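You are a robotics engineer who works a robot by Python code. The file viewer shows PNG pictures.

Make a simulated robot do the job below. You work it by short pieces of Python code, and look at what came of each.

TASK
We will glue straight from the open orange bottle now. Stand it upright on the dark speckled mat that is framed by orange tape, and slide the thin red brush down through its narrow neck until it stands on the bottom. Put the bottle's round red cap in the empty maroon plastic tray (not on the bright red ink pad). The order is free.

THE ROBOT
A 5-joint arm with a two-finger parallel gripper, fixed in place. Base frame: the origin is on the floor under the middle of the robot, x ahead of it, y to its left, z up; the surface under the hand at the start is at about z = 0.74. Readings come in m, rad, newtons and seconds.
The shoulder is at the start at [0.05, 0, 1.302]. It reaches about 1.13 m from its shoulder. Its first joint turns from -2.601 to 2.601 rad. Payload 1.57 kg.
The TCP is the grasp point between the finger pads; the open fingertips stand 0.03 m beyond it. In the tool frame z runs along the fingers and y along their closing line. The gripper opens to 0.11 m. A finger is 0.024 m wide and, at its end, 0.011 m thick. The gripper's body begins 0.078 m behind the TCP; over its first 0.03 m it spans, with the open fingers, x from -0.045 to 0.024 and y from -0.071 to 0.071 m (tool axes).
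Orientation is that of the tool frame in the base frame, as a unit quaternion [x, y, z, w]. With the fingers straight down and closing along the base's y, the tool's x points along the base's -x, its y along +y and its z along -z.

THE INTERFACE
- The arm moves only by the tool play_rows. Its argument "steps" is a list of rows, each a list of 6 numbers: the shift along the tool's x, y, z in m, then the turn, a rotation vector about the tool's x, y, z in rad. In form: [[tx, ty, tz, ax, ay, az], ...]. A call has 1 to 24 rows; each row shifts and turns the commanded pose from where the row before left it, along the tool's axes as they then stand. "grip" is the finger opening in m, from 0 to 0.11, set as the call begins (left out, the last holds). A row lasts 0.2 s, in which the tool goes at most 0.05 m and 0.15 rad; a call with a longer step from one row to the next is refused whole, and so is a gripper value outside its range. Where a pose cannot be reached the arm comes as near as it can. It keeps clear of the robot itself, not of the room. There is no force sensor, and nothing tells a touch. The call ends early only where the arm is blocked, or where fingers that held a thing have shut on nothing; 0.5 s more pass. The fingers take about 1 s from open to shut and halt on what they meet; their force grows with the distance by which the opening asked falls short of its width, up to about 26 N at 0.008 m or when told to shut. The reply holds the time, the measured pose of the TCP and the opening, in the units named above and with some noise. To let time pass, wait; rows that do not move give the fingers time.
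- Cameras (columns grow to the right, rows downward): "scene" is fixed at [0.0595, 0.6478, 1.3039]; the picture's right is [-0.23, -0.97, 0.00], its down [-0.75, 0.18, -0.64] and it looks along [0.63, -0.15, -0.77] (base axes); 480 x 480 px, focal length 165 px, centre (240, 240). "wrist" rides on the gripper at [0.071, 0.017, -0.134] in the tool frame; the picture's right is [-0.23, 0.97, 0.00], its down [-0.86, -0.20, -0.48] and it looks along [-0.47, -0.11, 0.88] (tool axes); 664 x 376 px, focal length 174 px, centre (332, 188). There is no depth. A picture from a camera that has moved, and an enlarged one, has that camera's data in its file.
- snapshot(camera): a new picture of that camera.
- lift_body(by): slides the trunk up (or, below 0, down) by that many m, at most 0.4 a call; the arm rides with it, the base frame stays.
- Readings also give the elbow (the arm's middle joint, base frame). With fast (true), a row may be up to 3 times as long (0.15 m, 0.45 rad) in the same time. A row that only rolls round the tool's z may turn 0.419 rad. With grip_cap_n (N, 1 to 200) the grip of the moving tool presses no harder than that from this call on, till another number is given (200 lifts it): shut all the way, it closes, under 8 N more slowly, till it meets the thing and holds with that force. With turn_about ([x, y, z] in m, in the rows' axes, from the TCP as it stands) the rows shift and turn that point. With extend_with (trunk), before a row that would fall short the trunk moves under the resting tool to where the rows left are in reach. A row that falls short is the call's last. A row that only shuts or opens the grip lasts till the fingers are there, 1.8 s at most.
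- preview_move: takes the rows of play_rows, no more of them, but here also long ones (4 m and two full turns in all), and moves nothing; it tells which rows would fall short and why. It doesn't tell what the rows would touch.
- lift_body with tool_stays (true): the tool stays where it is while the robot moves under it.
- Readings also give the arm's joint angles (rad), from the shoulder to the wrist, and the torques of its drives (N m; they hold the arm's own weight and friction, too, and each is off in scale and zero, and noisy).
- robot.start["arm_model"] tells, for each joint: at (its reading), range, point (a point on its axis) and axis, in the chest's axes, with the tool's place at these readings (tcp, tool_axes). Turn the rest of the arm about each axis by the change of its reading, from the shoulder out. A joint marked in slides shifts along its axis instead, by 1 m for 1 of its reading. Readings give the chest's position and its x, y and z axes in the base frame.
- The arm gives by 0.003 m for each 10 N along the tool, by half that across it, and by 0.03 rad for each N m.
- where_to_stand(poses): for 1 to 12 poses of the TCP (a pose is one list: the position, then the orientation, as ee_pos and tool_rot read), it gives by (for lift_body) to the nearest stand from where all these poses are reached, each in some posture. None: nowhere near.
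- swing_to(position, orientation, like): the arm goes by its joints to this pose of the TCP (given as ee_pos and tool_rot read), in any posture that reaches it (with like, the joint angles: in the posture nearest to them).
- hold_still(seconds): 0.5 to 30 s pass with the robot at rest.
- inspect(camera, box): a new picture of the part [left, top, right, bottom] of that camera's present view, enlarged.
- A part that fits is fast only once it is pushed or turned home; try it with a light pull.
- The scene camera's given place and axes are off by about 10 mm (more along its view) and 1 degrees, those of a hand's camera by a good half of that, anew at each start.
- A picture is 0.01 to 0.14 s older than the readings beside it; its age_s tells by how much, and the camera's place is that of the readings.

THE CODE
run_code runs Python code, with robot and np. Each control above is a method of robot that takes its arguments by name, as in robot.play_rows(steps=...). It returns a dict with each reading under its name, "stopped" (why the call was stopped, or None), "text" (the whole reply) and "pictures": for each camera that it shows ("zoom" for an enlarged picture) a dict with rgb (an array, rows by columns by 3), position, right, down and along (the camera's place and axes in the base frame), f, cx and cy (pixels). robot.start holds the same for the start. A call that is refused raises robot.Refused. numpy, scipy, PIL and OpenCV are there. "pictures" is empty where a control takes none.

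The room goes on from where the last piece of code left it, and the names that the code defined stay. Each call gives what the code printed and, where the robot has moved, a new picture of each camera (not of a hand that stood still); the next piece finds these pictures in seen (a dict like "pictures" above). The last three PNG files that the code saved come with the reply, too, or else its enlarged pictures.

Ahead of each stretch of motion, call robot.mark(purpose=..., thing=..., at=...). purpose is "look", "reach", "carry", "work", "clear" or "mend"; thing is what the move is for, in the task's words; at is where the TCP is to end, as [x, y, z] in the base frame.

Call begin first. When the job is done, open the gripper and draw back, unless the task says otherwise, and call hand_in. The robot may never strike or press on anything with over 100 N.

Request:
begin()

```text
The code runs in /workdir/runs/start0.
time_s: 0.0
ee_pos: [0.6744, 0.0859, 1.064]
tool_rot: [0.0, 1.0, -0.001, 0.0]
opening: 0.1102
joint angles: [-0.138, 0.0, 0.0, 0.11, 0.0, -1.571, 0.138]
joint torques: [0.01, 0.02, 0.05, -0.3, 0.0, -0.02, 0.0]
elbow: [0.5722, 0.0741, 1.3032]
trunk travel left (down, up): [-0.797, 0.173]
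chest position: [-0.0003, -0.0008, 1.3014]
chest axes: [[1.0, 0.0, 0.0001], [0.0, 1.0, 0.0], [-0.0001, 0.0, 1.0]]
at 0 s; pictures: scene, wrist
```

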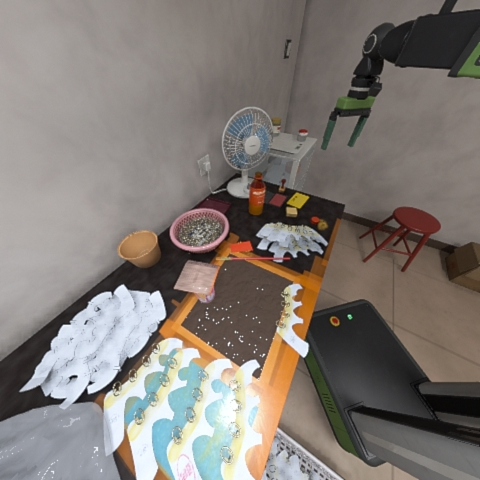

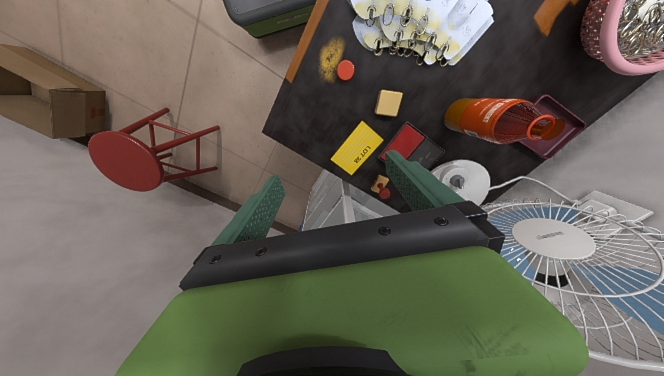

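```python
import json
print(robot.start.keys())
print(robot.start['text'])
print(robot.start['arm_model'])
for k,v in robot.start['pictures'].items():
    print(k,{a:b for a,b in v.items() if a!='rgb'})
r=robot.inspect(camera='scene',box=[180,150,350,320])
print(r['text'])
r=robot.inspect(camera='scene',box=[220,160,300,240])
r=robot.inspect(camera='scene',box=[210,220,300,310])
```

```text
dict_keys(['stopped', 'text', 'time_s', 'ee_pos', 'tool_rot', 'opening', 'joint angles', 'joint torques', 'elbow', 'trunk travel left (down, up)', 'chest position', 'chest axes', 'pictures', 'arm_model'])
time_s: 0.0
ee_pos: [0.6744, 0.0859, 1.064]
tool_rot: [0.0, 1.0, -0.001, 0.0]
opening: 0.1102
joint angles: [-0.138, 0.0, 0.0, 0.11, 0.0, -1.571, 0.138]
joint torques: [0.01, 0.02, 0.05, -0.3, 0.0, -0.02, 0.0]
elbow: [0.5722, 0.0741, 1.3032]
trunk travel left (down, up): [-0.797, 0.173]
chest position: [-0.0003, -0.0008, 1.3014]
chest axes: [[1.0, 0.0, 0.0001], [0.0, 1.0, 0.0], [-0.0001, 0.0, 1.0]]
{'at': [-0.13806, 0.0, 0.0, 0.11083, 0.0, -1.5708, 0.13806], 'range': [[-2.56563, 2.56563], [0.0, 0.0], [0.0, 0.0], [0.0, 0.38397], [-2.86234, 2.86234], [-2.00713, 2.00713], [-3.00197, 3.00197]], 'point': [[0.0501, 0.0, -0.1099], [0.0501, 0.0, 0.0001], [0.4463, 0.055, 0.0001], [0.5759, 0.073, 0.0001], [0.5759, 0.073, 0.0001], [0.6749, 0.0868, 0.0001], [0.6749, 0.0868, -0.0649]], 'axis': [[-0.0001, 0.0, -1.0], [0.0, 0.0, 0.0], [0.0, 0.0, 0.0], [0.9905, 0.1377, -0.0001], [0.9905, 0.1377, -0.0001], [0.1377, -0.9905, 0.0], [-0.0001, -0.0001, -1.0]], 'slides': [False, False, False, True, False, False, False], 'tcp': [0.6749, 0.0868, -0.2379], 'tool_axes': [[-1.0, 0.0, 0.0001], [0.0, 1.0, -0.0001], [-0.0001, -0.0001, -1.0]]}
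scene {'position': array([0.0595, 0.6478, 1.3039]), 'right': array([-0.2292, -0.9734,  0.    ]), 'down': array([-0.7458,  0.1756, -0.6426]), 'along': array([ 0.6255, -0.1473, -0.7662]), 'f': 164.8, 'cx': 240.0, 'cy': 240.0, 'age_s': 0.036}
wrist {'position': array([0.6041, 0.1045, 1.1977]), 'right': array([ 2.275e-01,  9.737e-01, -8.000e-04]), 'down': array([ 0.8552, -0.1993,  0.4784]), 'along': array([ 0.4657, -0.1095, -0.8781]), 'f': 173.8, 'cx': 332.0, 'cy': 188.0, 'age_s': 0.041}
2.82 times; it has an f, cx and cy of its own
at 0 s; pictures: 002_zoom.png, 003_zoom.png, 004_zoom.png
```

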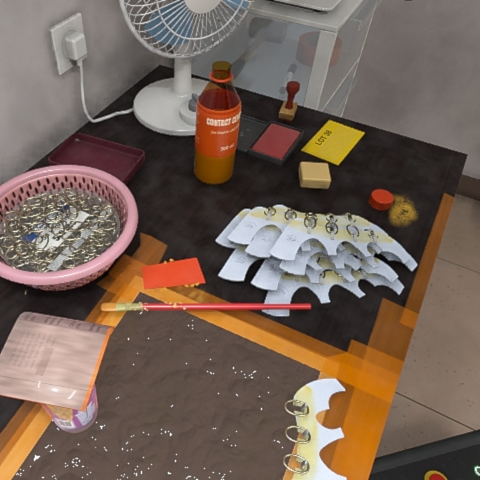

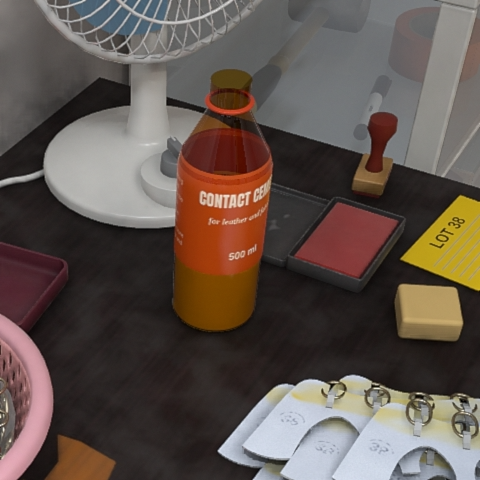

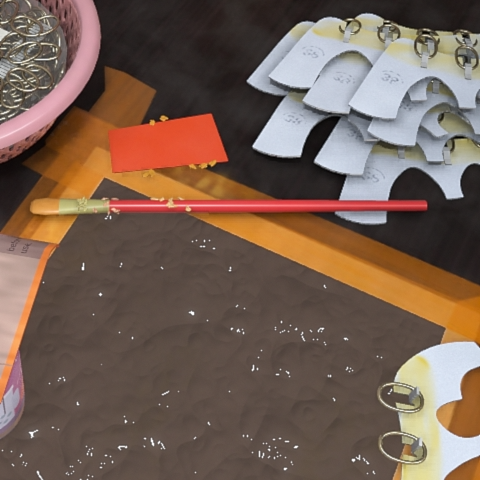

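```python
r=robot.inspect(camera='scene',box=[160,230,320,390])
r=robot.inspect(camera='wrist',box=[420,60,600,180])
print({a:b for a,b in r['pictures']['zoom'].items() if a!='rgb'}, r['pictures']['zoom']['rgb'].shape)
r=robot.inspect(camera='wrist',box=[290,20,450,130])
```

```text
{'position': array([0.6041, 0.1045, 1.1977]), 'right': array([ 2.275e-01,  9.737e-01, -8.000e-04]), 'down': array([ 0.8552, -0.1993,  0.4784]), 'along': array([ 0.4657, -0.1095, -0.8781]), 'f': 544.7, 'cx': -225.7, 'cy': 401.1, 'age_s': 0.041} (376, 664, 3)
at 0 s; pictures: 005_zoom.png, 006_zoom.png, 007_zoom.png
```

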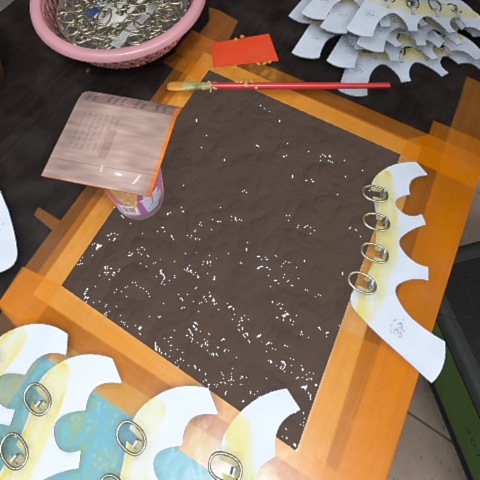

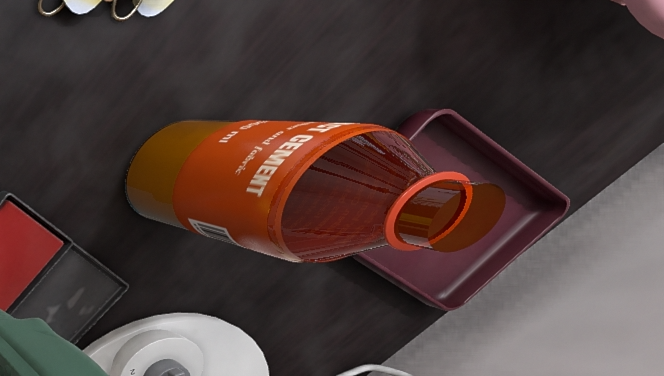

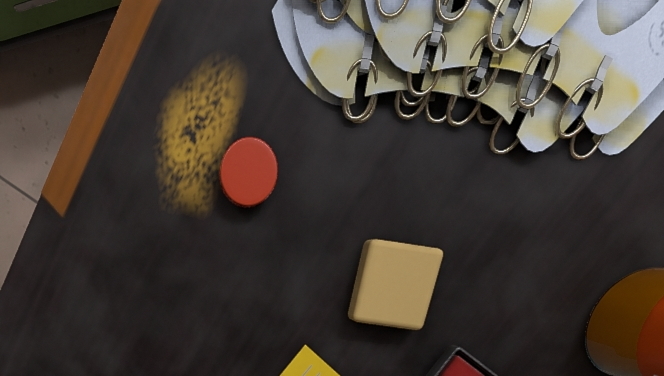

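```python
import cv2
from PIL import Image, ImageDraw
from scipy.spatial.transform import Rotation as R
np.set_printoptions(precision=4,suppress=True,linewidth=150)
def ray(p,u,v):
    d=np.array(p['along'])+np.array(p['right'])*(u-p['cx'])/p['f']+np.array(p['down'])*(v-p['cy'])/p['f']
    return np.array(p['position']),d/np.linalg.norm(d)
def onz(p,u,v,z):
    o,d=ray(p,u,v); return o+d*(z-o[2])/d[2]
def proj(p,X):
    d=np.array(X)-p['position']; w=d@p['along']
    return np.stack([p['cx']+p['f']*(d@p['right'])/w,p['cy']+p['f']*(d@p['down'])/w],-1)
def tri(*obs):
    A=np.zeros((3,3));b=np.zeros(3);rs=[]
    for p,u,v in obs:
        o,d=ray(p,u,v);M=np.eye(3)-np.outer(d,d);A+=M;b+=M@o;rs.append((o,M))
    X=np.linalg.solve(A,b)
    return X,[round(float(np.linalg.norm(M@(X-o))),4) for o,M in rs]
def zoom(cam,box): return robot.inspect(camera=cam,box=[int(x) for x in box])['pictures']['zoom']
S0=robot.start['pictures']['scene'];W0=robot.start['pictures']['wrist']
sA=zoom('scene',[180,150,350,320]); sB=zoom('scene',[220,160,300,240]); sC=zoom('scene',[210,220,300,310]); sD=zoom('scene',[160,230,320,390])
wA=zoom('wrist',[420,60,600,180]); wB=zoom('wrist',[290,20,450,130])
sE=zoom('scene',[270,180,350,260]); sF=zoom('scene',[170,175,250,255]); wC=zoom('wrist',[320,100,460,200])
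print('cap top',tri((sA,382,196),(wB,249,171)))
print('bottle top',tri((sB,231,78),(wA,470,218)))
print('ring',tri((sB,229.5,101),(wA,430,210)))
def ortho(p,z,x0,x1,y0,y1,s=1000):
    xs=np.arange(x1,x0,-1/s);ys=np.arange(y1,y0,-1/s)
    X,Y=np.meshgrid(xs,ys,indexing='ij')
    uv=proj(p,np.stack([X,Y,np.full_like(X,z)],-1)).astype(np.float32)-0.5
    im=cv2.remap(np.ascontiguousarray(p['rgb']),uv[...,0],uv[...,1],cv2.INTER_LINEAR)
    im=Image.fromarray(im);d=ImageDraw.Draw(im)
    for x in np.arange(np.ceil(x0*10)/10,x1,0.1):
        d.line([(0,(x1-x)*s),(im.size[0],(x1-x)*s)],fill=(0,255,255));d.text((2,(x1-x)*s),'x%.1f'%x)
    for y in np.arange(np.ceil(y0*10)/10,y1,0.1):
        d.line([((y1-y)*s,0),((y1-y)*s,im.size[1])],fill=(0,255,255));d.text(((y1-y)*s,2),'y%.1f'%y)
    return im
sG=zoom('scene',[130,150,370,390])
Image.fromarray(sE['rgb']).save('a.png');Image.fromarray(wC['rgb']).save('b.png')
ortho(sG,0.74,0.1,1.1,-0.1,0.9).save('c.png')
```

```text
cap top (array([0.5663, 0.1428, 0.7387]), [0.0013, 0.0013])
bottle top (array([0.7221, 0.4077, 0.9343]), [0.0009, 0.0009])
ring (array([0.7213, 0.4076, 0.9165]), [0.0009, 0.0009])
at 0 s; pictures: a.png, b.png, c.png
```

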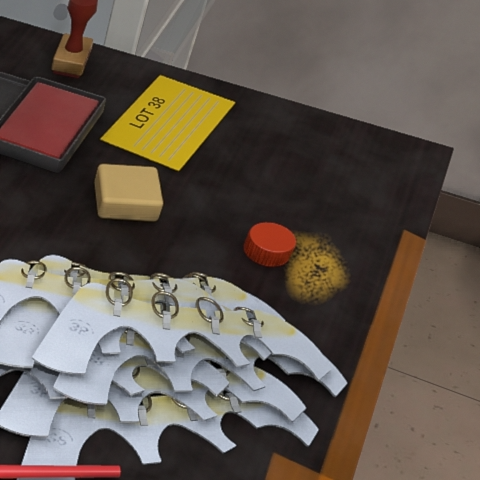

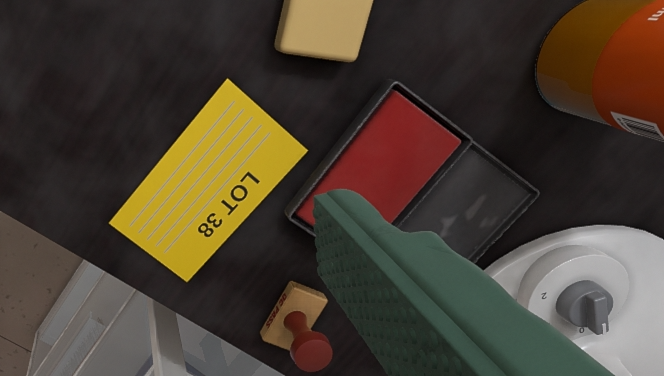

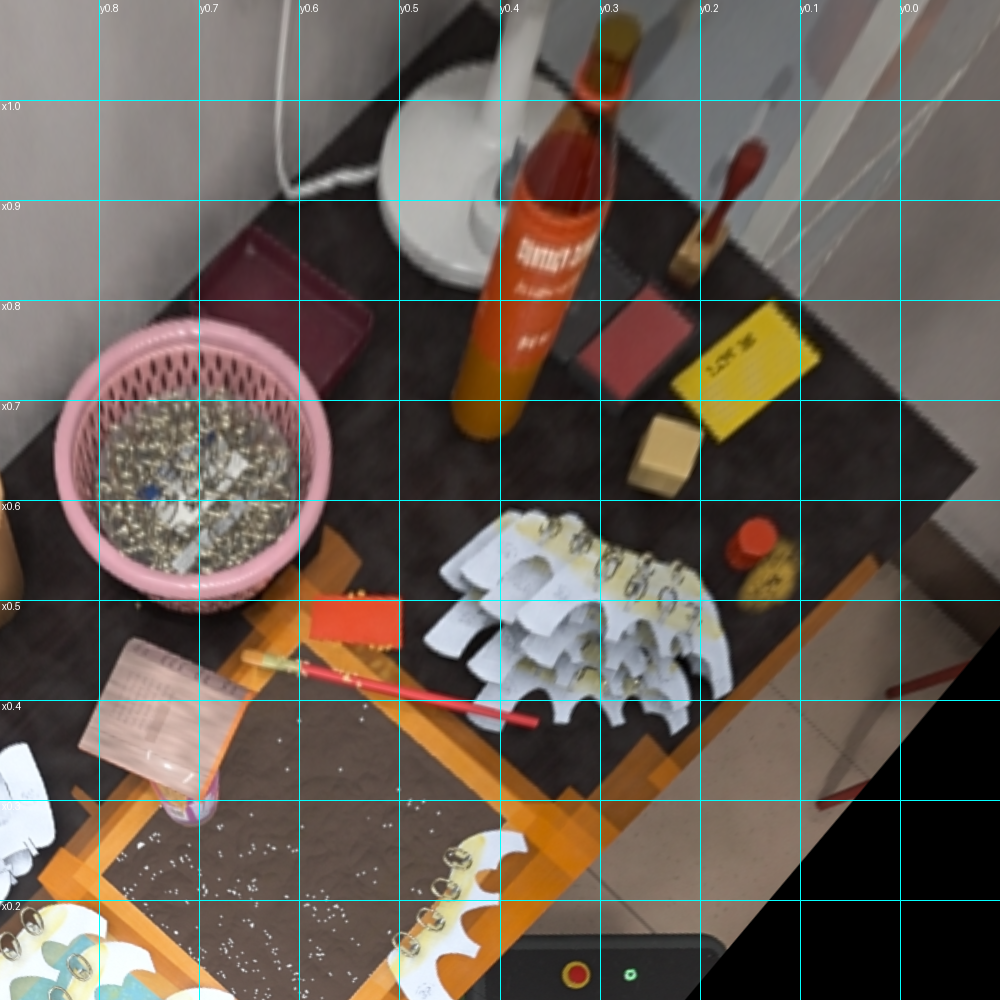

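```python
sH=zoom('scene',[200,95,310,205]); wD=zoom('wrist',[420,150,664,376]); sI=zoom('scene',[310,0,480,170])
```

```text
at 0 s; pictures: 018_zoom.png, 019_zoom.png, 020_zoom.png
```

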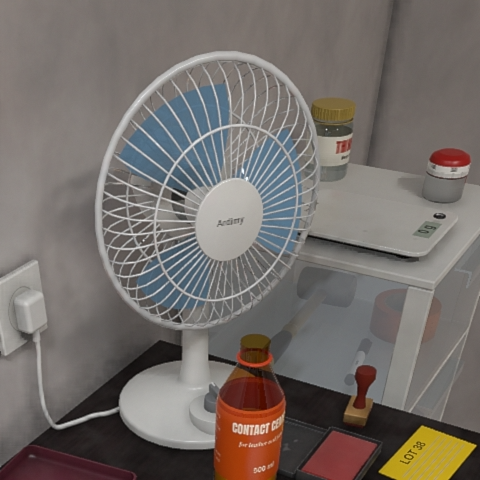

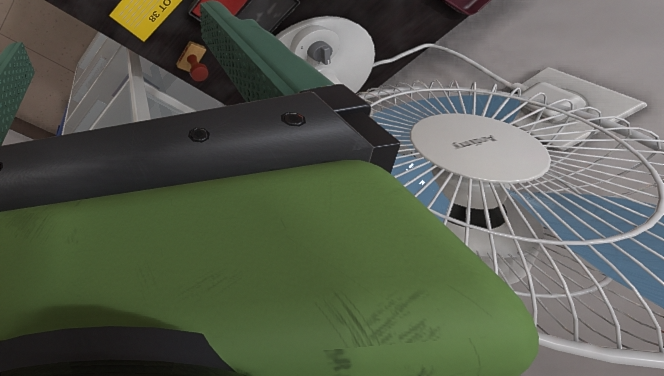

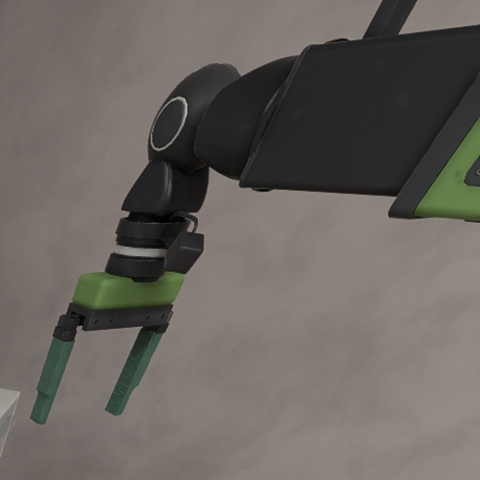

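```python
sF=zoom('scene',[165,180,245,260]); wE=zoom('wrist',[480,0,664,170]); sJ=zoom('scene',[208,235,258,285])
```

```text
at 0 s; pictures: 021_zoom.png, 022_zoom.png, 023_zoom.png
```

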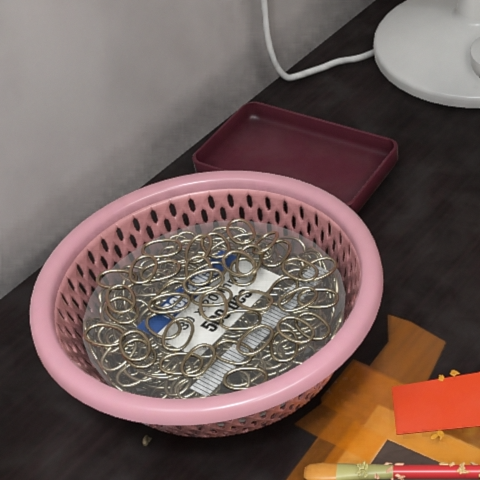

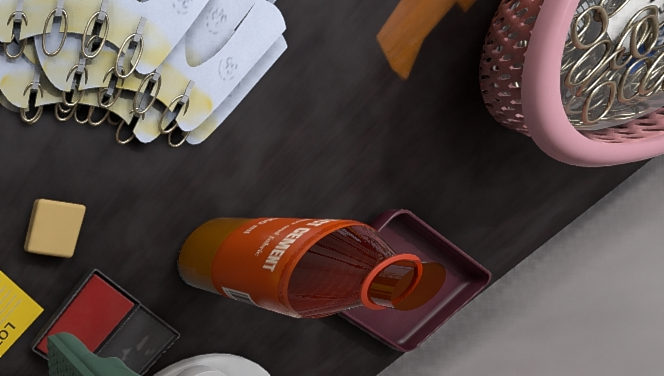

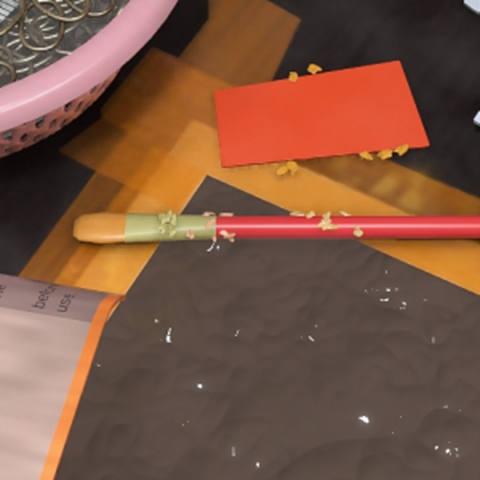

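```python
print('fan hub',tri((sH,230,220),(wD,481,146)))
print('card1',tri((sE,179,169),(wC,227,78)))
print('card2',tri((sE,101,139),(wC,308,151)))
print('card3',tri((sE,160,75),(wC,188,282)))
print('card4',tri((sE,235,102),(wC,109,223)))
print('tape corner',tri((sE,405,231),(wB,64,217)))
print('tape2',tri((sJ,300,20),(wE,406,80)))
print('table corner',tri((sE,453,149),(W0,262,132)))
print('tray far',tri((sF,251,101),(wA,449,309)))
print('tray left',tri((sF,193,156),(wA,570,203)))
for z in (0.745,0.755):
    print(z,[onz(sF,*p,z) for p in [(251,101),(193,156),(398,142)]],[onz(wA,*p,z) for p in [(449,309),(570,203),(446,109)]])
print('brush', onz(sC,30,206.5,0.735),onz(sC,427,206,0.735))
print('mat',[onz(sD,*p,0.73) for p in [(209,71),(400,155),(296,449),(62,284)]])
print('fingers proj',proj(sI,[0.6744,0.0859+0.0606,1.034]),proj(sI,[0.6744,0.0859-0.0606,1.034]),proj(sI,[0.6744,0.0859,1.3015]))
help(robot.play_rows); help(robot.swing_to)
```

```text
fan hub (array([0.8734, 0.3949, 0.9946]), [0.0029, 0.0029])
card1 (array([0.6812, 0.1646, 0.7231]), [0.0009, 0.0009])
card2 (array([0.7435, 0.2141, 0.72  ]), [0.0019, 0.0019])
card3 (array([0.827 , 0.1121, 0.7193]), [0.001, 0.001])
card4 (array([0.7644, 0.0625, 0.7214]), [0.0004, 0.0004])
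tape corner (array([0.561 , 0.0146, 0.7227]), [0.0026, 0.0026])
tape2 (array([0.5852, 0.546 , 0.7196]), [0.0271, 0.0271])
table corner (array([ 0.6489, -0.0974,  0.7231]), [0.0008, 0.0008])
tray far (array([0.8949, 0.6512, 0.7306]), [0.0025, 0.0025])
tray left (array([0.8166, 0.7112, 0.7344]), [0.002, 0.002])
0.745 [array([0.87  , 0.6502, 0.745 ]), array([0.7995, 0.7091, 0.745 ]), array([0.7772, 0.5271, 0.745 ])] [array([0.8884, 0.6375, 0.745 ]), array([0.8134, 0.6999, 0.745 ]), array([0.7188, 0.5821, 0.745 ])]
0.755 [array([0.8555, 0.6502, 0.755 ]), array([0.7863, 0.708 , 0.755 ]), array([0.7644, 0.5293, 0.755 ])] [array([0.8821, 0.6257, 0.755 ]), array([0.8088, 0.6868, 0.755 ]), array([0.7162, 0.5716, 0.755 ])]
brush [0.4491 0.6591 0.735 ] [0.3794 0.3608 0.735 ]
mat [array([0.4643, 0.5976, 0.73  ]), array([0.2837, 0.3895, 0.73  ]), array([0.0453, 0.6002, 0.73  ]), array([0.2296, 0.8014, 0.73  ])]
fingers proj [ 45.1224 416.5858] [119.1381 408.9105] [205.0206 126.5307]
Help on function call in module __main__:

call(**given)

Help on function call in module __main__:

call(**given)
at 0 s; pictures: none, as the robot has not moved
```

```python
from scipy.spatial.transform import Slerp
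cur={'p':np.array(robot.start['ee_pos']),'R':R.from_quat(robot.start['tool_rot'])}
def down(yaw):  # fingers down; tool -x points along base yaw
    return R.from_euler('z',yaw)*R.from_quat([0,1,0,0])
def rows_from(poses,p=None,Rr=None):
    p=cur['p'] if p is None else p; Rr=cur['R'] if Rr is None else Rr
    rows=[]
    for q,Rq in poses:
        q=np.array(q,float)
        rows.append([float(x) for x in np.r_[Rr.inv().apply(q-p),(Rr.inv()*Rq).as_rotvec()]]);p,Rr=q,Rq
    return rows
r=robot.preview_move(steps=rows_from([([0.62,0.11,1.064],down(0.1)),([0.62,0.11,1.04],down(0.1)),([0.62,0.11,1.0],down(0.1)),([0.566,0.143,0.86],down(0.2)),([0.566,0.143,0.77],down(0.2))]))
print(r['text'])
print(robot.where_to_stand(poses=[[0.566,0.143,0.77,*down(0.2).as_quat()]])['text'])
print(robot.where_to_stand(poses=[[0.566,0.143,0.77,*down(0.2).as_quat()],[0.566,0.143,0.97,*down(0.2).as_quat()]])['text'])
```

```text
would fall short: row 2, 3, 4, 5 (row 2: the arm can't take that pose from this posture; short by 0.024 m and 0.0 rad; no clear posture reaches the last pose from here; with extend_with the robot looks for a place from which the rows are in reach)
by: None
by: None
at 0 s; pictures: scene, wrist
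```

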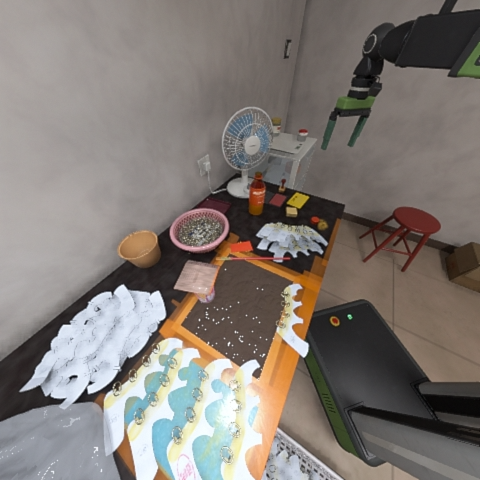

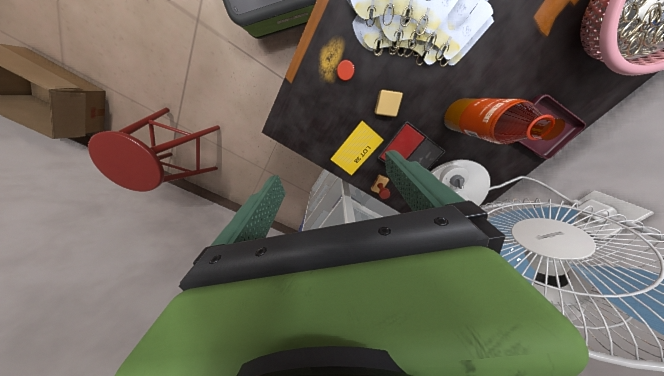

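```python
AM=robot.start['arm_model']
L=0.238; R0=np.hypot(0.6749-0.0501,0.0868)-0.11083
print(R0)
# q=[az(=-q1), r(wrist radius), roll, pitch, spin]; chest c
def fk(q,c):
    az,r,ro,pi_,sp=q
    Ra=R.from_euler('z',az)*R.from_euler('x',ro)*R.from_euler('y',-(pi_+np.pi/2))
    Rt=Ra*R.from_euler('z',-sp)*R.from_quat([0,1,0,0])
    w=np.array(c)+np.array([0.0501+r*np.cos(az),r*np.sin(az),0.0001])
    return w+Rt.apply([0,0,L]),Rt
def qof(rd):
    j=rd['joint angles']; return np.array([-j[0],R0+j[3],j[4],j[5],j[6]])
def ik(p,Rt,cxy=(0,0),sign=-1):
    w=np.array(p)-Rt.apply([0,0,L]); d=w[:2]-np.array([0.0501+cxy[0],cxy[1]])
    az=np.arctan2(d[1],d[0]); r=np.linalg.norm(d)
    z=R.from_euler('z',-az).apply(Rt.apply([0,0,1]))
    pi_=sign*np.arccos(np.clip(z[0],-1,1))
    ro=np.arctan2(z[1],-z[2]) if sign<0 else np.arctan2(-z[1],z[2])
    Ra=R.from_euler('z',az)*R.from_euler('x',ro)*R.from_euler('y',-(pi_+np.pi/2))
    M=(Ra.inv()*Rt*R.from_quat([0,1,0,0]).inv()).as_rotvec()
    return np.array([az,r,ro,pi_,-M[2]]),w[2]-0.0001
rd=robot.start
print(fk(qof(rd),rd['chest position'])[0],fk(qof(rd),rd['chest position'])[1].as_quat(),ik(rd['ee_pos'],R.from_quat(rd['tool_rot'])))
c=rd['chest position']
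for q in ([0.27,0.535,0,-np.pi/2,0],[0.27,0.522,0,-np.pi/2,0],[0.27,0.515,0,-np.pi/2,0],[0.7,0.9,0,-np.pi/2+0.25,0],[0.7,0.55,np.pi/2,-np.pi/2+0.25,1.5],[0.7,0.55,np.pi/2,-np.pi/2+0.25,-1.5],[0.7,0.55,0,-np.pi/2,2.7]):
    print(q,fk(q,c)[0],robot.preview_move(steps=rows_from([fk(q,c)]))['text'])
for z in (0.735,0.745,0.755): print(onz(wB,249,171,z), np.linalg.norm(onz(wB,220.5,171,z)-onz(wB,277.5,171,z)))
```

```text
0.5199705072921232
[0.6737 0.0859 1.0635] [-0.      1.     -0.     -0.0001] (array([ 0.1375,  0.6302, -0.002 , -1.5711,  0.1375]), np.float64(1.301899524000476))
[0.27, 0.535, 0, -1.5707963267948966, 0] [0.5654 0.1419 1.0635] every row is in reach
[0.27, 0.522, 0, -1.5707963267948966, 0] [0.5529 0.1384 1.0635] every row is in reach
[0.27, 0.515, 0, -1.5707963267948966, 0] [0.5461 0.1366 1.0635] would fall short: row 1 (row 1: joint 2 at its end (1 is at the shoulder); short by 0.008 m and 0.017 rad; no clear posture reaches the last pose from here; with extend_with the robot looks for a place from which the rows are in reach)
[0.7, 0.9, 0, -1.3207963267948966, 0] [0.7832 0.6169 1.0709] every row is in reach
[0.7, 0.55, 1.5707963267948966, -1.3207963267948966, 1.5] [0.3669 0.5678 1.3015] would fall short: row 1 (row 1: the arm can't take that pose from this posture; short by 0.617 m and 1.833 rad; another posture of the arm reaches the last pose; with extend_with the robot looks for a place from which the rows are in reach)
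[0.7, 0.55, 1.5707963267948966, -1.3207963267948966, -1.5] [0.3669 0.5678 1.3015] would fall short: row 1 (row 1: the arm can't take that pose from this posture; short by 0.616 m and 2.321 rad; another posture of the arm reaches the last pose; with extend_with the robot looks for a place from which the rows are in reach)
[0.7, 0.55, 0, -1.5707963267948966, 2.7] [0.4705 0.3535 1.0635] every row is in reach
[0.5669 0.144  0.735 ] 0.03689510581550172
[0.5677 0.1431 0.745 ] 0.03609771861395636
[0.5685 0.1423 0.755 ] 0.035300331412411054
at 0 s; pictures: scene, wrist
```

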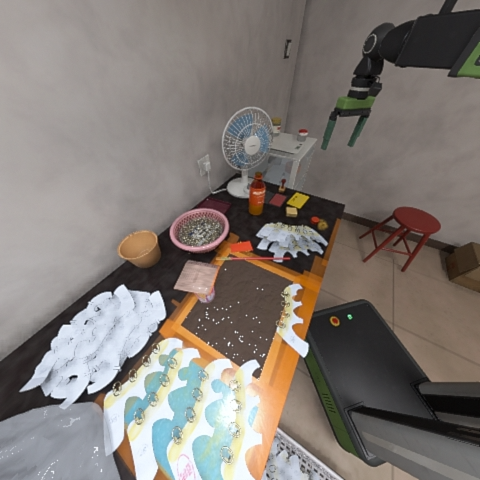

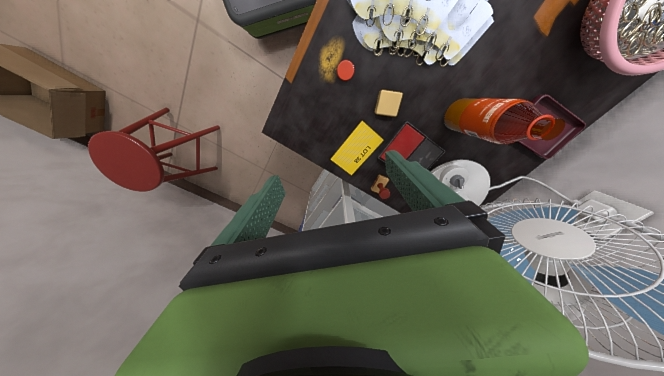

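```python
import time
def mosaic(cam,k=4):
    base=robot.snapshot(camera=cam); p=base['pictures'][cam]
    H,W=p['rgb'].shape[:2]; w,h=W//k,H//k
    out=np.zeros((H*k,W*k,3),np.uint8)
    for i in range(k):
        for j in range(k):
            z=zoom(cam,[j*w,i*h,(j+1)*w,(i+1)*h])
            assert abs(z['cx']-(p['cx']-j*w)*k)<1 and abs(z['cy']-(p['cy']-i*h)*k)<1,(z['cx'],z['cy'],z['f'])
            out[i*H:(i+1)*H,j*W:(j+1)*W]=z['rgb']
    m=dict(p);m['rgb']=out;m['f']=z['f'];m['cx']=p['cx']*k;m['cy']=p['cy']*k
    return m
t=time.time()
MS0=mosaic('scene'); MW=[mosaic('wrist')]
print(time.time()-t,MS0['f'],MW[0]['f'])
last=robot.start
def show(r):
    global last
    last=r
    print(r['stopped'],r['time_s'],r['ee_pos'],r['tool_rot'],'open',r['opening'],'q',qof(r),'chest',r['chest position'],'tq',r['joint torques'])
def ease(n):
    t=np.arange(1,n+1)/n
    return 0.5*t+0.5*(0.5-0.5*np.cos(np.pi*t))
chest=np.array([0,0,1.3019]); qc=ik(cur['p'],cur['R'])[0]
def go(qs,**kw):
    global qc
    p0,R0_=fk(qc,chest)
    rows=rows_from([fk(q,chest) for q in qs],p0,R0_)
    r=robot.play_rows(steps=rows,**kw); qc=np.array(qs[-1]); show(r); print('  aimed',fk(qc,chest)[0],qc)
    if r['stopped']: print(r['text'])
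    return r
def lin(q1,n): return [qc+(np.array(q1)-qc)*s for s in ease(n)]
def lift(by):
    r=robot.lift_body(by=float(by)); chest[2]+=by; show(r); print('  aimed',fk(qc,chest)[0])
    if r['stopped']: print(r['text'])
    return r
robot.mark(purpose='reach',thing='round red cap',at=[0.567,0.143,0.765])
q1,_=ik([0.567,0.143,1.064],down(0.1))
r=go(lin(q1,4),grip=0.07)
MW.append(mosaic('wrist'))
r=lift(-0.22)
print(r['text'])
MW.append(mosaic('wrist'))
Image.fromarray(MW[-1]['rgb']).resize((1328,752)).save('a.png')
```

```text
17.11700940132141 659.2 695.4
None 1.4 [0.5653, 0.1447, 1.0641] [-0.048, 0.999, -0.002, 0.001] open 0.0699 q [ 0.272  0.536 -0.003 -1.571  0.175] chest [-0.0003, -0.0008, 1.3014] tq [0.18, 0.04, 0.05, 0.14, 0.1, -0.07, 0.01]
  aimed [0.567 0.143 1.064] [ 0.2699  0.5363  0.     -1.5708  0.1699]
None 4.2 [0.5663, 0.1442, 0.8443] [-0.048, 0.999, -0.001, 0.0] open 0.0699 q [ 0.271  0.536 -0.002 -1.573  0.175] chest [-0.0001, 0.0001, 1.0826] tq [-0.31, 0.04, 0.05, -0.2, -0.01, -0.02, 0.01]
  aimed [0.567 0.143 0.844]
time_s: 4.2
ee_pos: [0.5663, 0.1442, 0.8443]
tool_rot: [-0.048, 0.999, -0.001, 0.0]
opening: 0.0699
joint angles: [-0.271, 0.0, 0.0, 0.016, -0.002, -1.573, 0.175]
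joint torques: [-0.31, 0.04, 0.05, -0.2, -0.01, -0.02, 0.01]
elbow: [0.4684, 0.1165, 1.0813]
trunk travel left (down, up): [-0.577, 0.393]
chest position: [-0.0001, 0.0001, 1.0826]
chest axes: [[1.0, 0.0, 0.0001], [0.0, 1.0, 0.0], [-0.0001, 0.0, 1.0]]
at 4 s; pictures: scene, wrist, a.png
```

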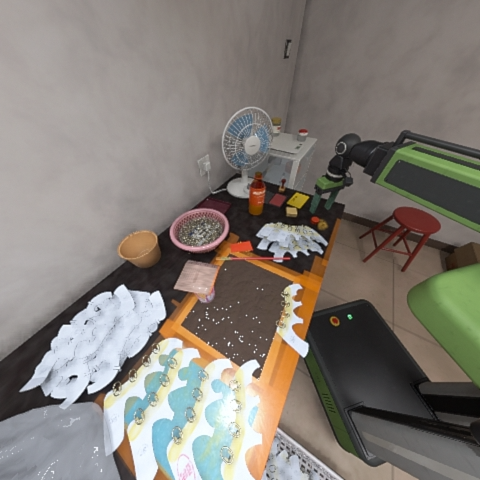

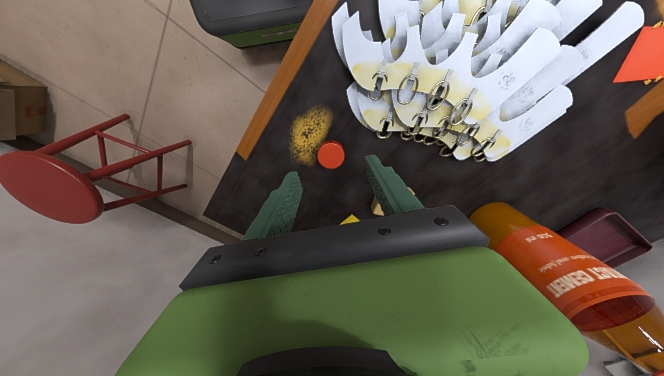

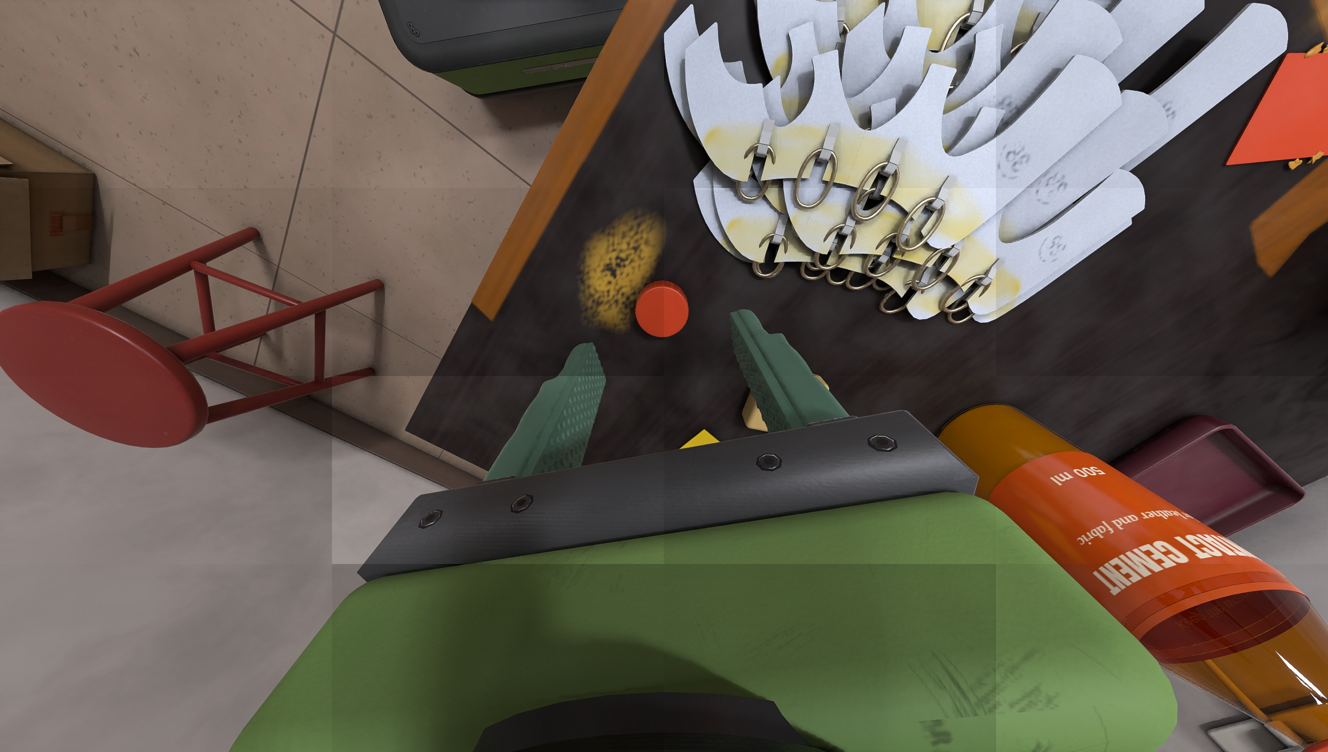

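```python
MS2=mosaic('scene')
def crop(m,box,s,name):
    im=Image.fromarray(m['rgb']).crop(box); im=im.resize((int(im.size[0]*s),int(im.size[1]*s)),Image.BICUBIC)
    if name: im.save(name)
    c=dict(m);c['rgb']=np.array(im);c['f']=m['f']*s;c['cx']=(m['cx']-box[0])*s;c['cy']=(m['cy']-box[1])*s
    return c
cA=crop(MW[2],(1100,520,1640,860),2.5,'a.png')
cB=crop(MS2,(1190,740,1390,940),4,'b.png')
cC=crop(MW[1],(1000,0,2656,1000),0.8,'c.png')
```

```text
at 4 s; pictures: a.png, b.png, c.png
```

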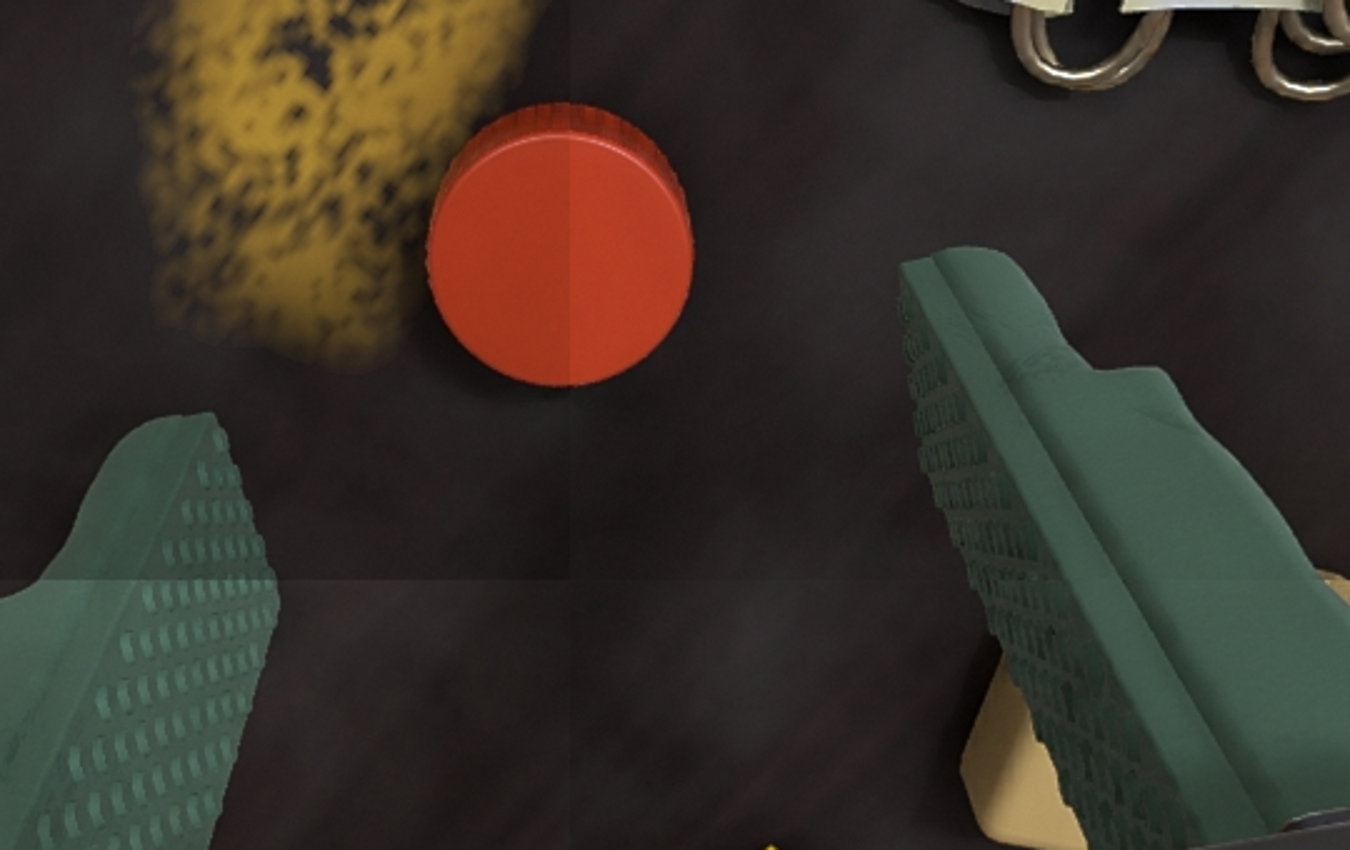

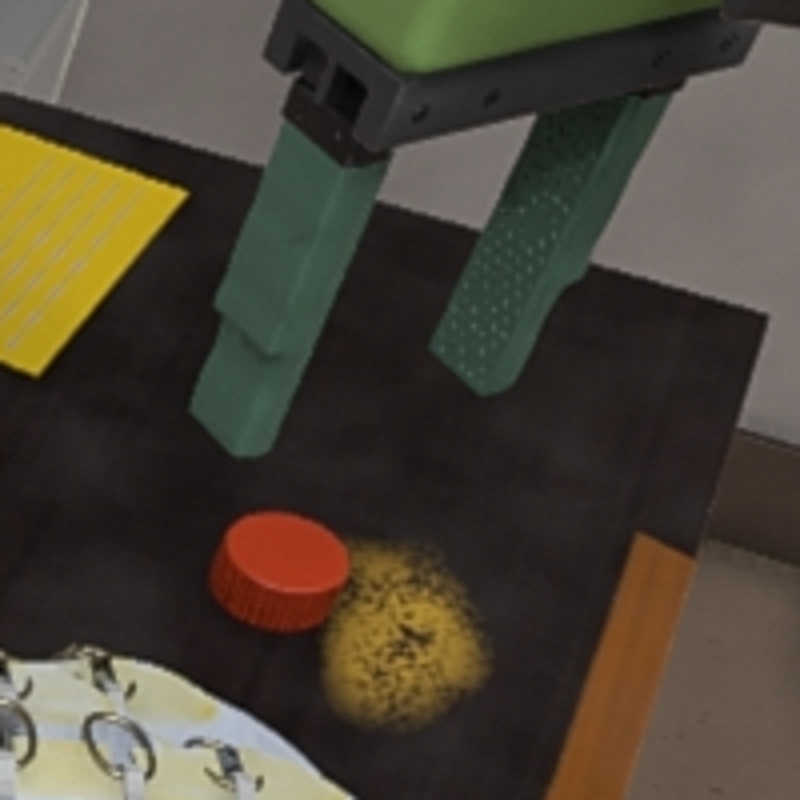

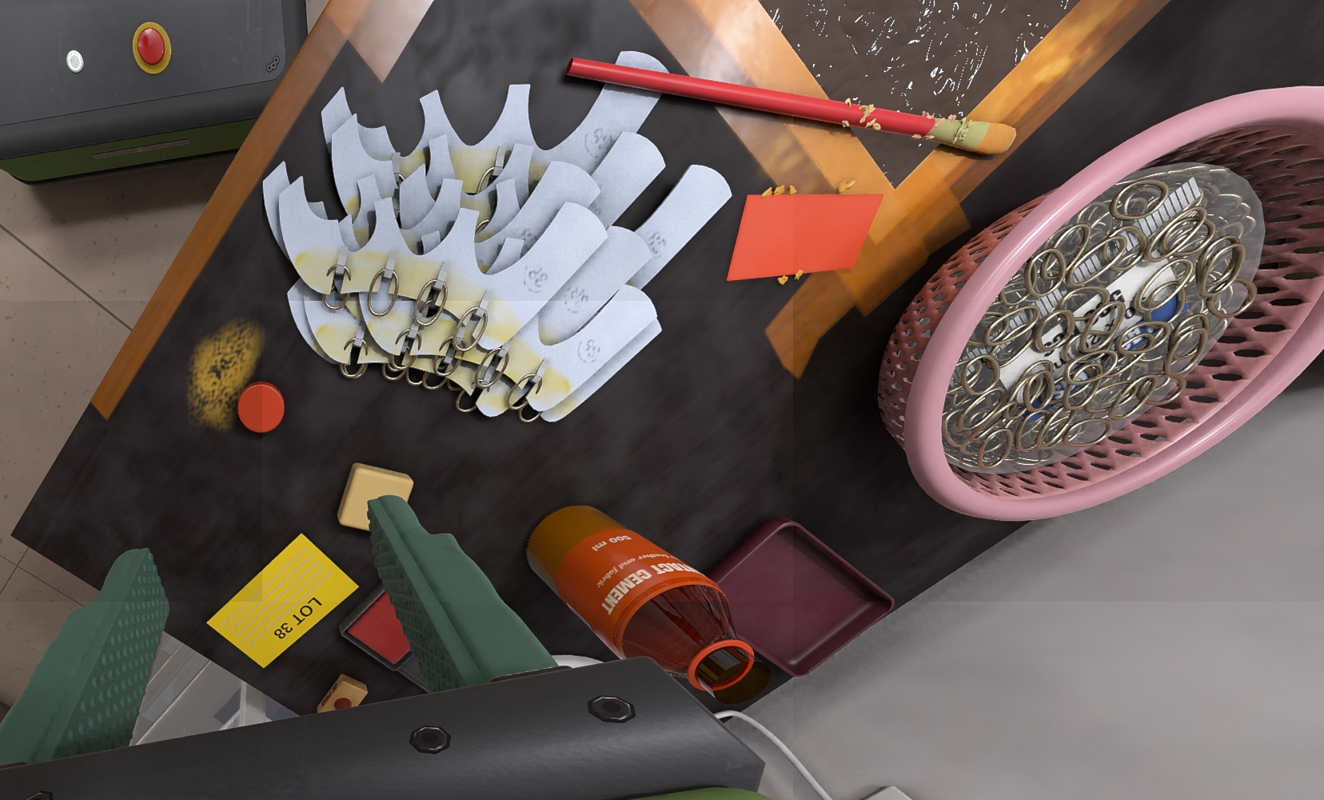

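```python
cD=crop(MW[0],(1060,520,1600,860),2.5,'a.png')
from scipy.optimize import least_squares
def rect(m,z=0.725,x0=0.05,x1=1.0,y0=-0.12,y1=0.9,s=1500):
    xs=np.arange(x1,x0,-1/s);ys=np.arange(y1,y0,-1/s)
    X,Y=np.meshgrid(xs,ys,indexing='ij');P=np.stack([X,Y,np.full_like(X,z)],-1)
    uv=proj(m,P).astype(np.float32)-0.5
    uv[((P-m['position'])@m['along'])<0.02]=-10
    g=cv2.cvtColor(m['rgb'],cv2.COLOR_RGB2GRAY)
    im=cv2.remap(g,uv[...,0],uv[...,1],cv2.INTER_CUBIC)
    kp,de=cv2.SIFT_create(contrastThreshold=0.015).detectAndCompute(im,None)
    pts=np.array([k.pt for k in kp]);P=np.c_[x1-pts[:,1]/s,y1-pts[:,0]/s,np.full(len(pts),z)]
    return dict(uv=proj(m,P),de=de,P=P)
def match(a,b,fa,fb,tol=0.01):
    ms=cv2.BFMatcher().knnMatch(fa['de'],fb['de'],k=2);out=[]
    for m,n in ms:
        if m.distance<0.7*n.distance and np.linalg.norm(fa['P'][m.queryIdx]-fb['P'][m.trainIdx])<0.06:
            X,e=tri((a,*fa['uv'][m.queryIdx]),(b,*fb['uv'][m.trainIdx]))
            if max(e)<tol: out.append((m.queryIdx,m.trainIdx))
    return out
FW=[rect(m) for m in MW];FS=rect(MS0)
for i in range(3):
    print(i,'S',len(match(MW[i],MS0,FW[i],FS)),[len(match(MW[i],MW[j],FW[i],FW[j])) for j in range(i)])
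def camR(m): return np.array([m['right'],m['down'],m['along']]).T
Rt=R.from_quat(last['tool_rot']);print(Rt.inv().apply(MW[2]['position']-np.array(last['ee_pos'])),Rt.inv().as_matrix()@camR(MW[2]))
for k in range(4):
    s=robot.snapshot(camera='wrist');print({a:b for a,b in s.items() if a not in('pictures',)},s['pictures']['wrist']['position'],s['pictures']['wrist']['along'])
```

```text
0 S 99 []
1 S 115 [423]
2 S 110 [284, 350]
[ 0.0717  0.0155 -0.1343] [[-0.2266 -0.8554 -0.4658]
 [ 0.974  -0.199  -0.1085]
 [ 0.0001 -0.4782  0.8783]]
{'stopped': None, 'text': 'taken', 'taken': ''} [0.4934 0.153  0.9786] [ 0.4741 -0.0651 -0.8781]
{'stopped': None, 'text': 'taken', 'taken': ''} [0.4934 0.153  0.9786] [ 0.4741 -0.0651 -0.8781]
{'stopped': None, 'text': 'taken', 'taken': ''} [0.4934 0.153  0.9786] [ 0.4741 -0.0651 -0.8781]
{'stopped': None, 'text': 'taken', 'taken': ''} [0.4934 0.153  0.9786] [ 0.4741 -0.0651 -0.8781]
at 4 s; pictures: a.png
```

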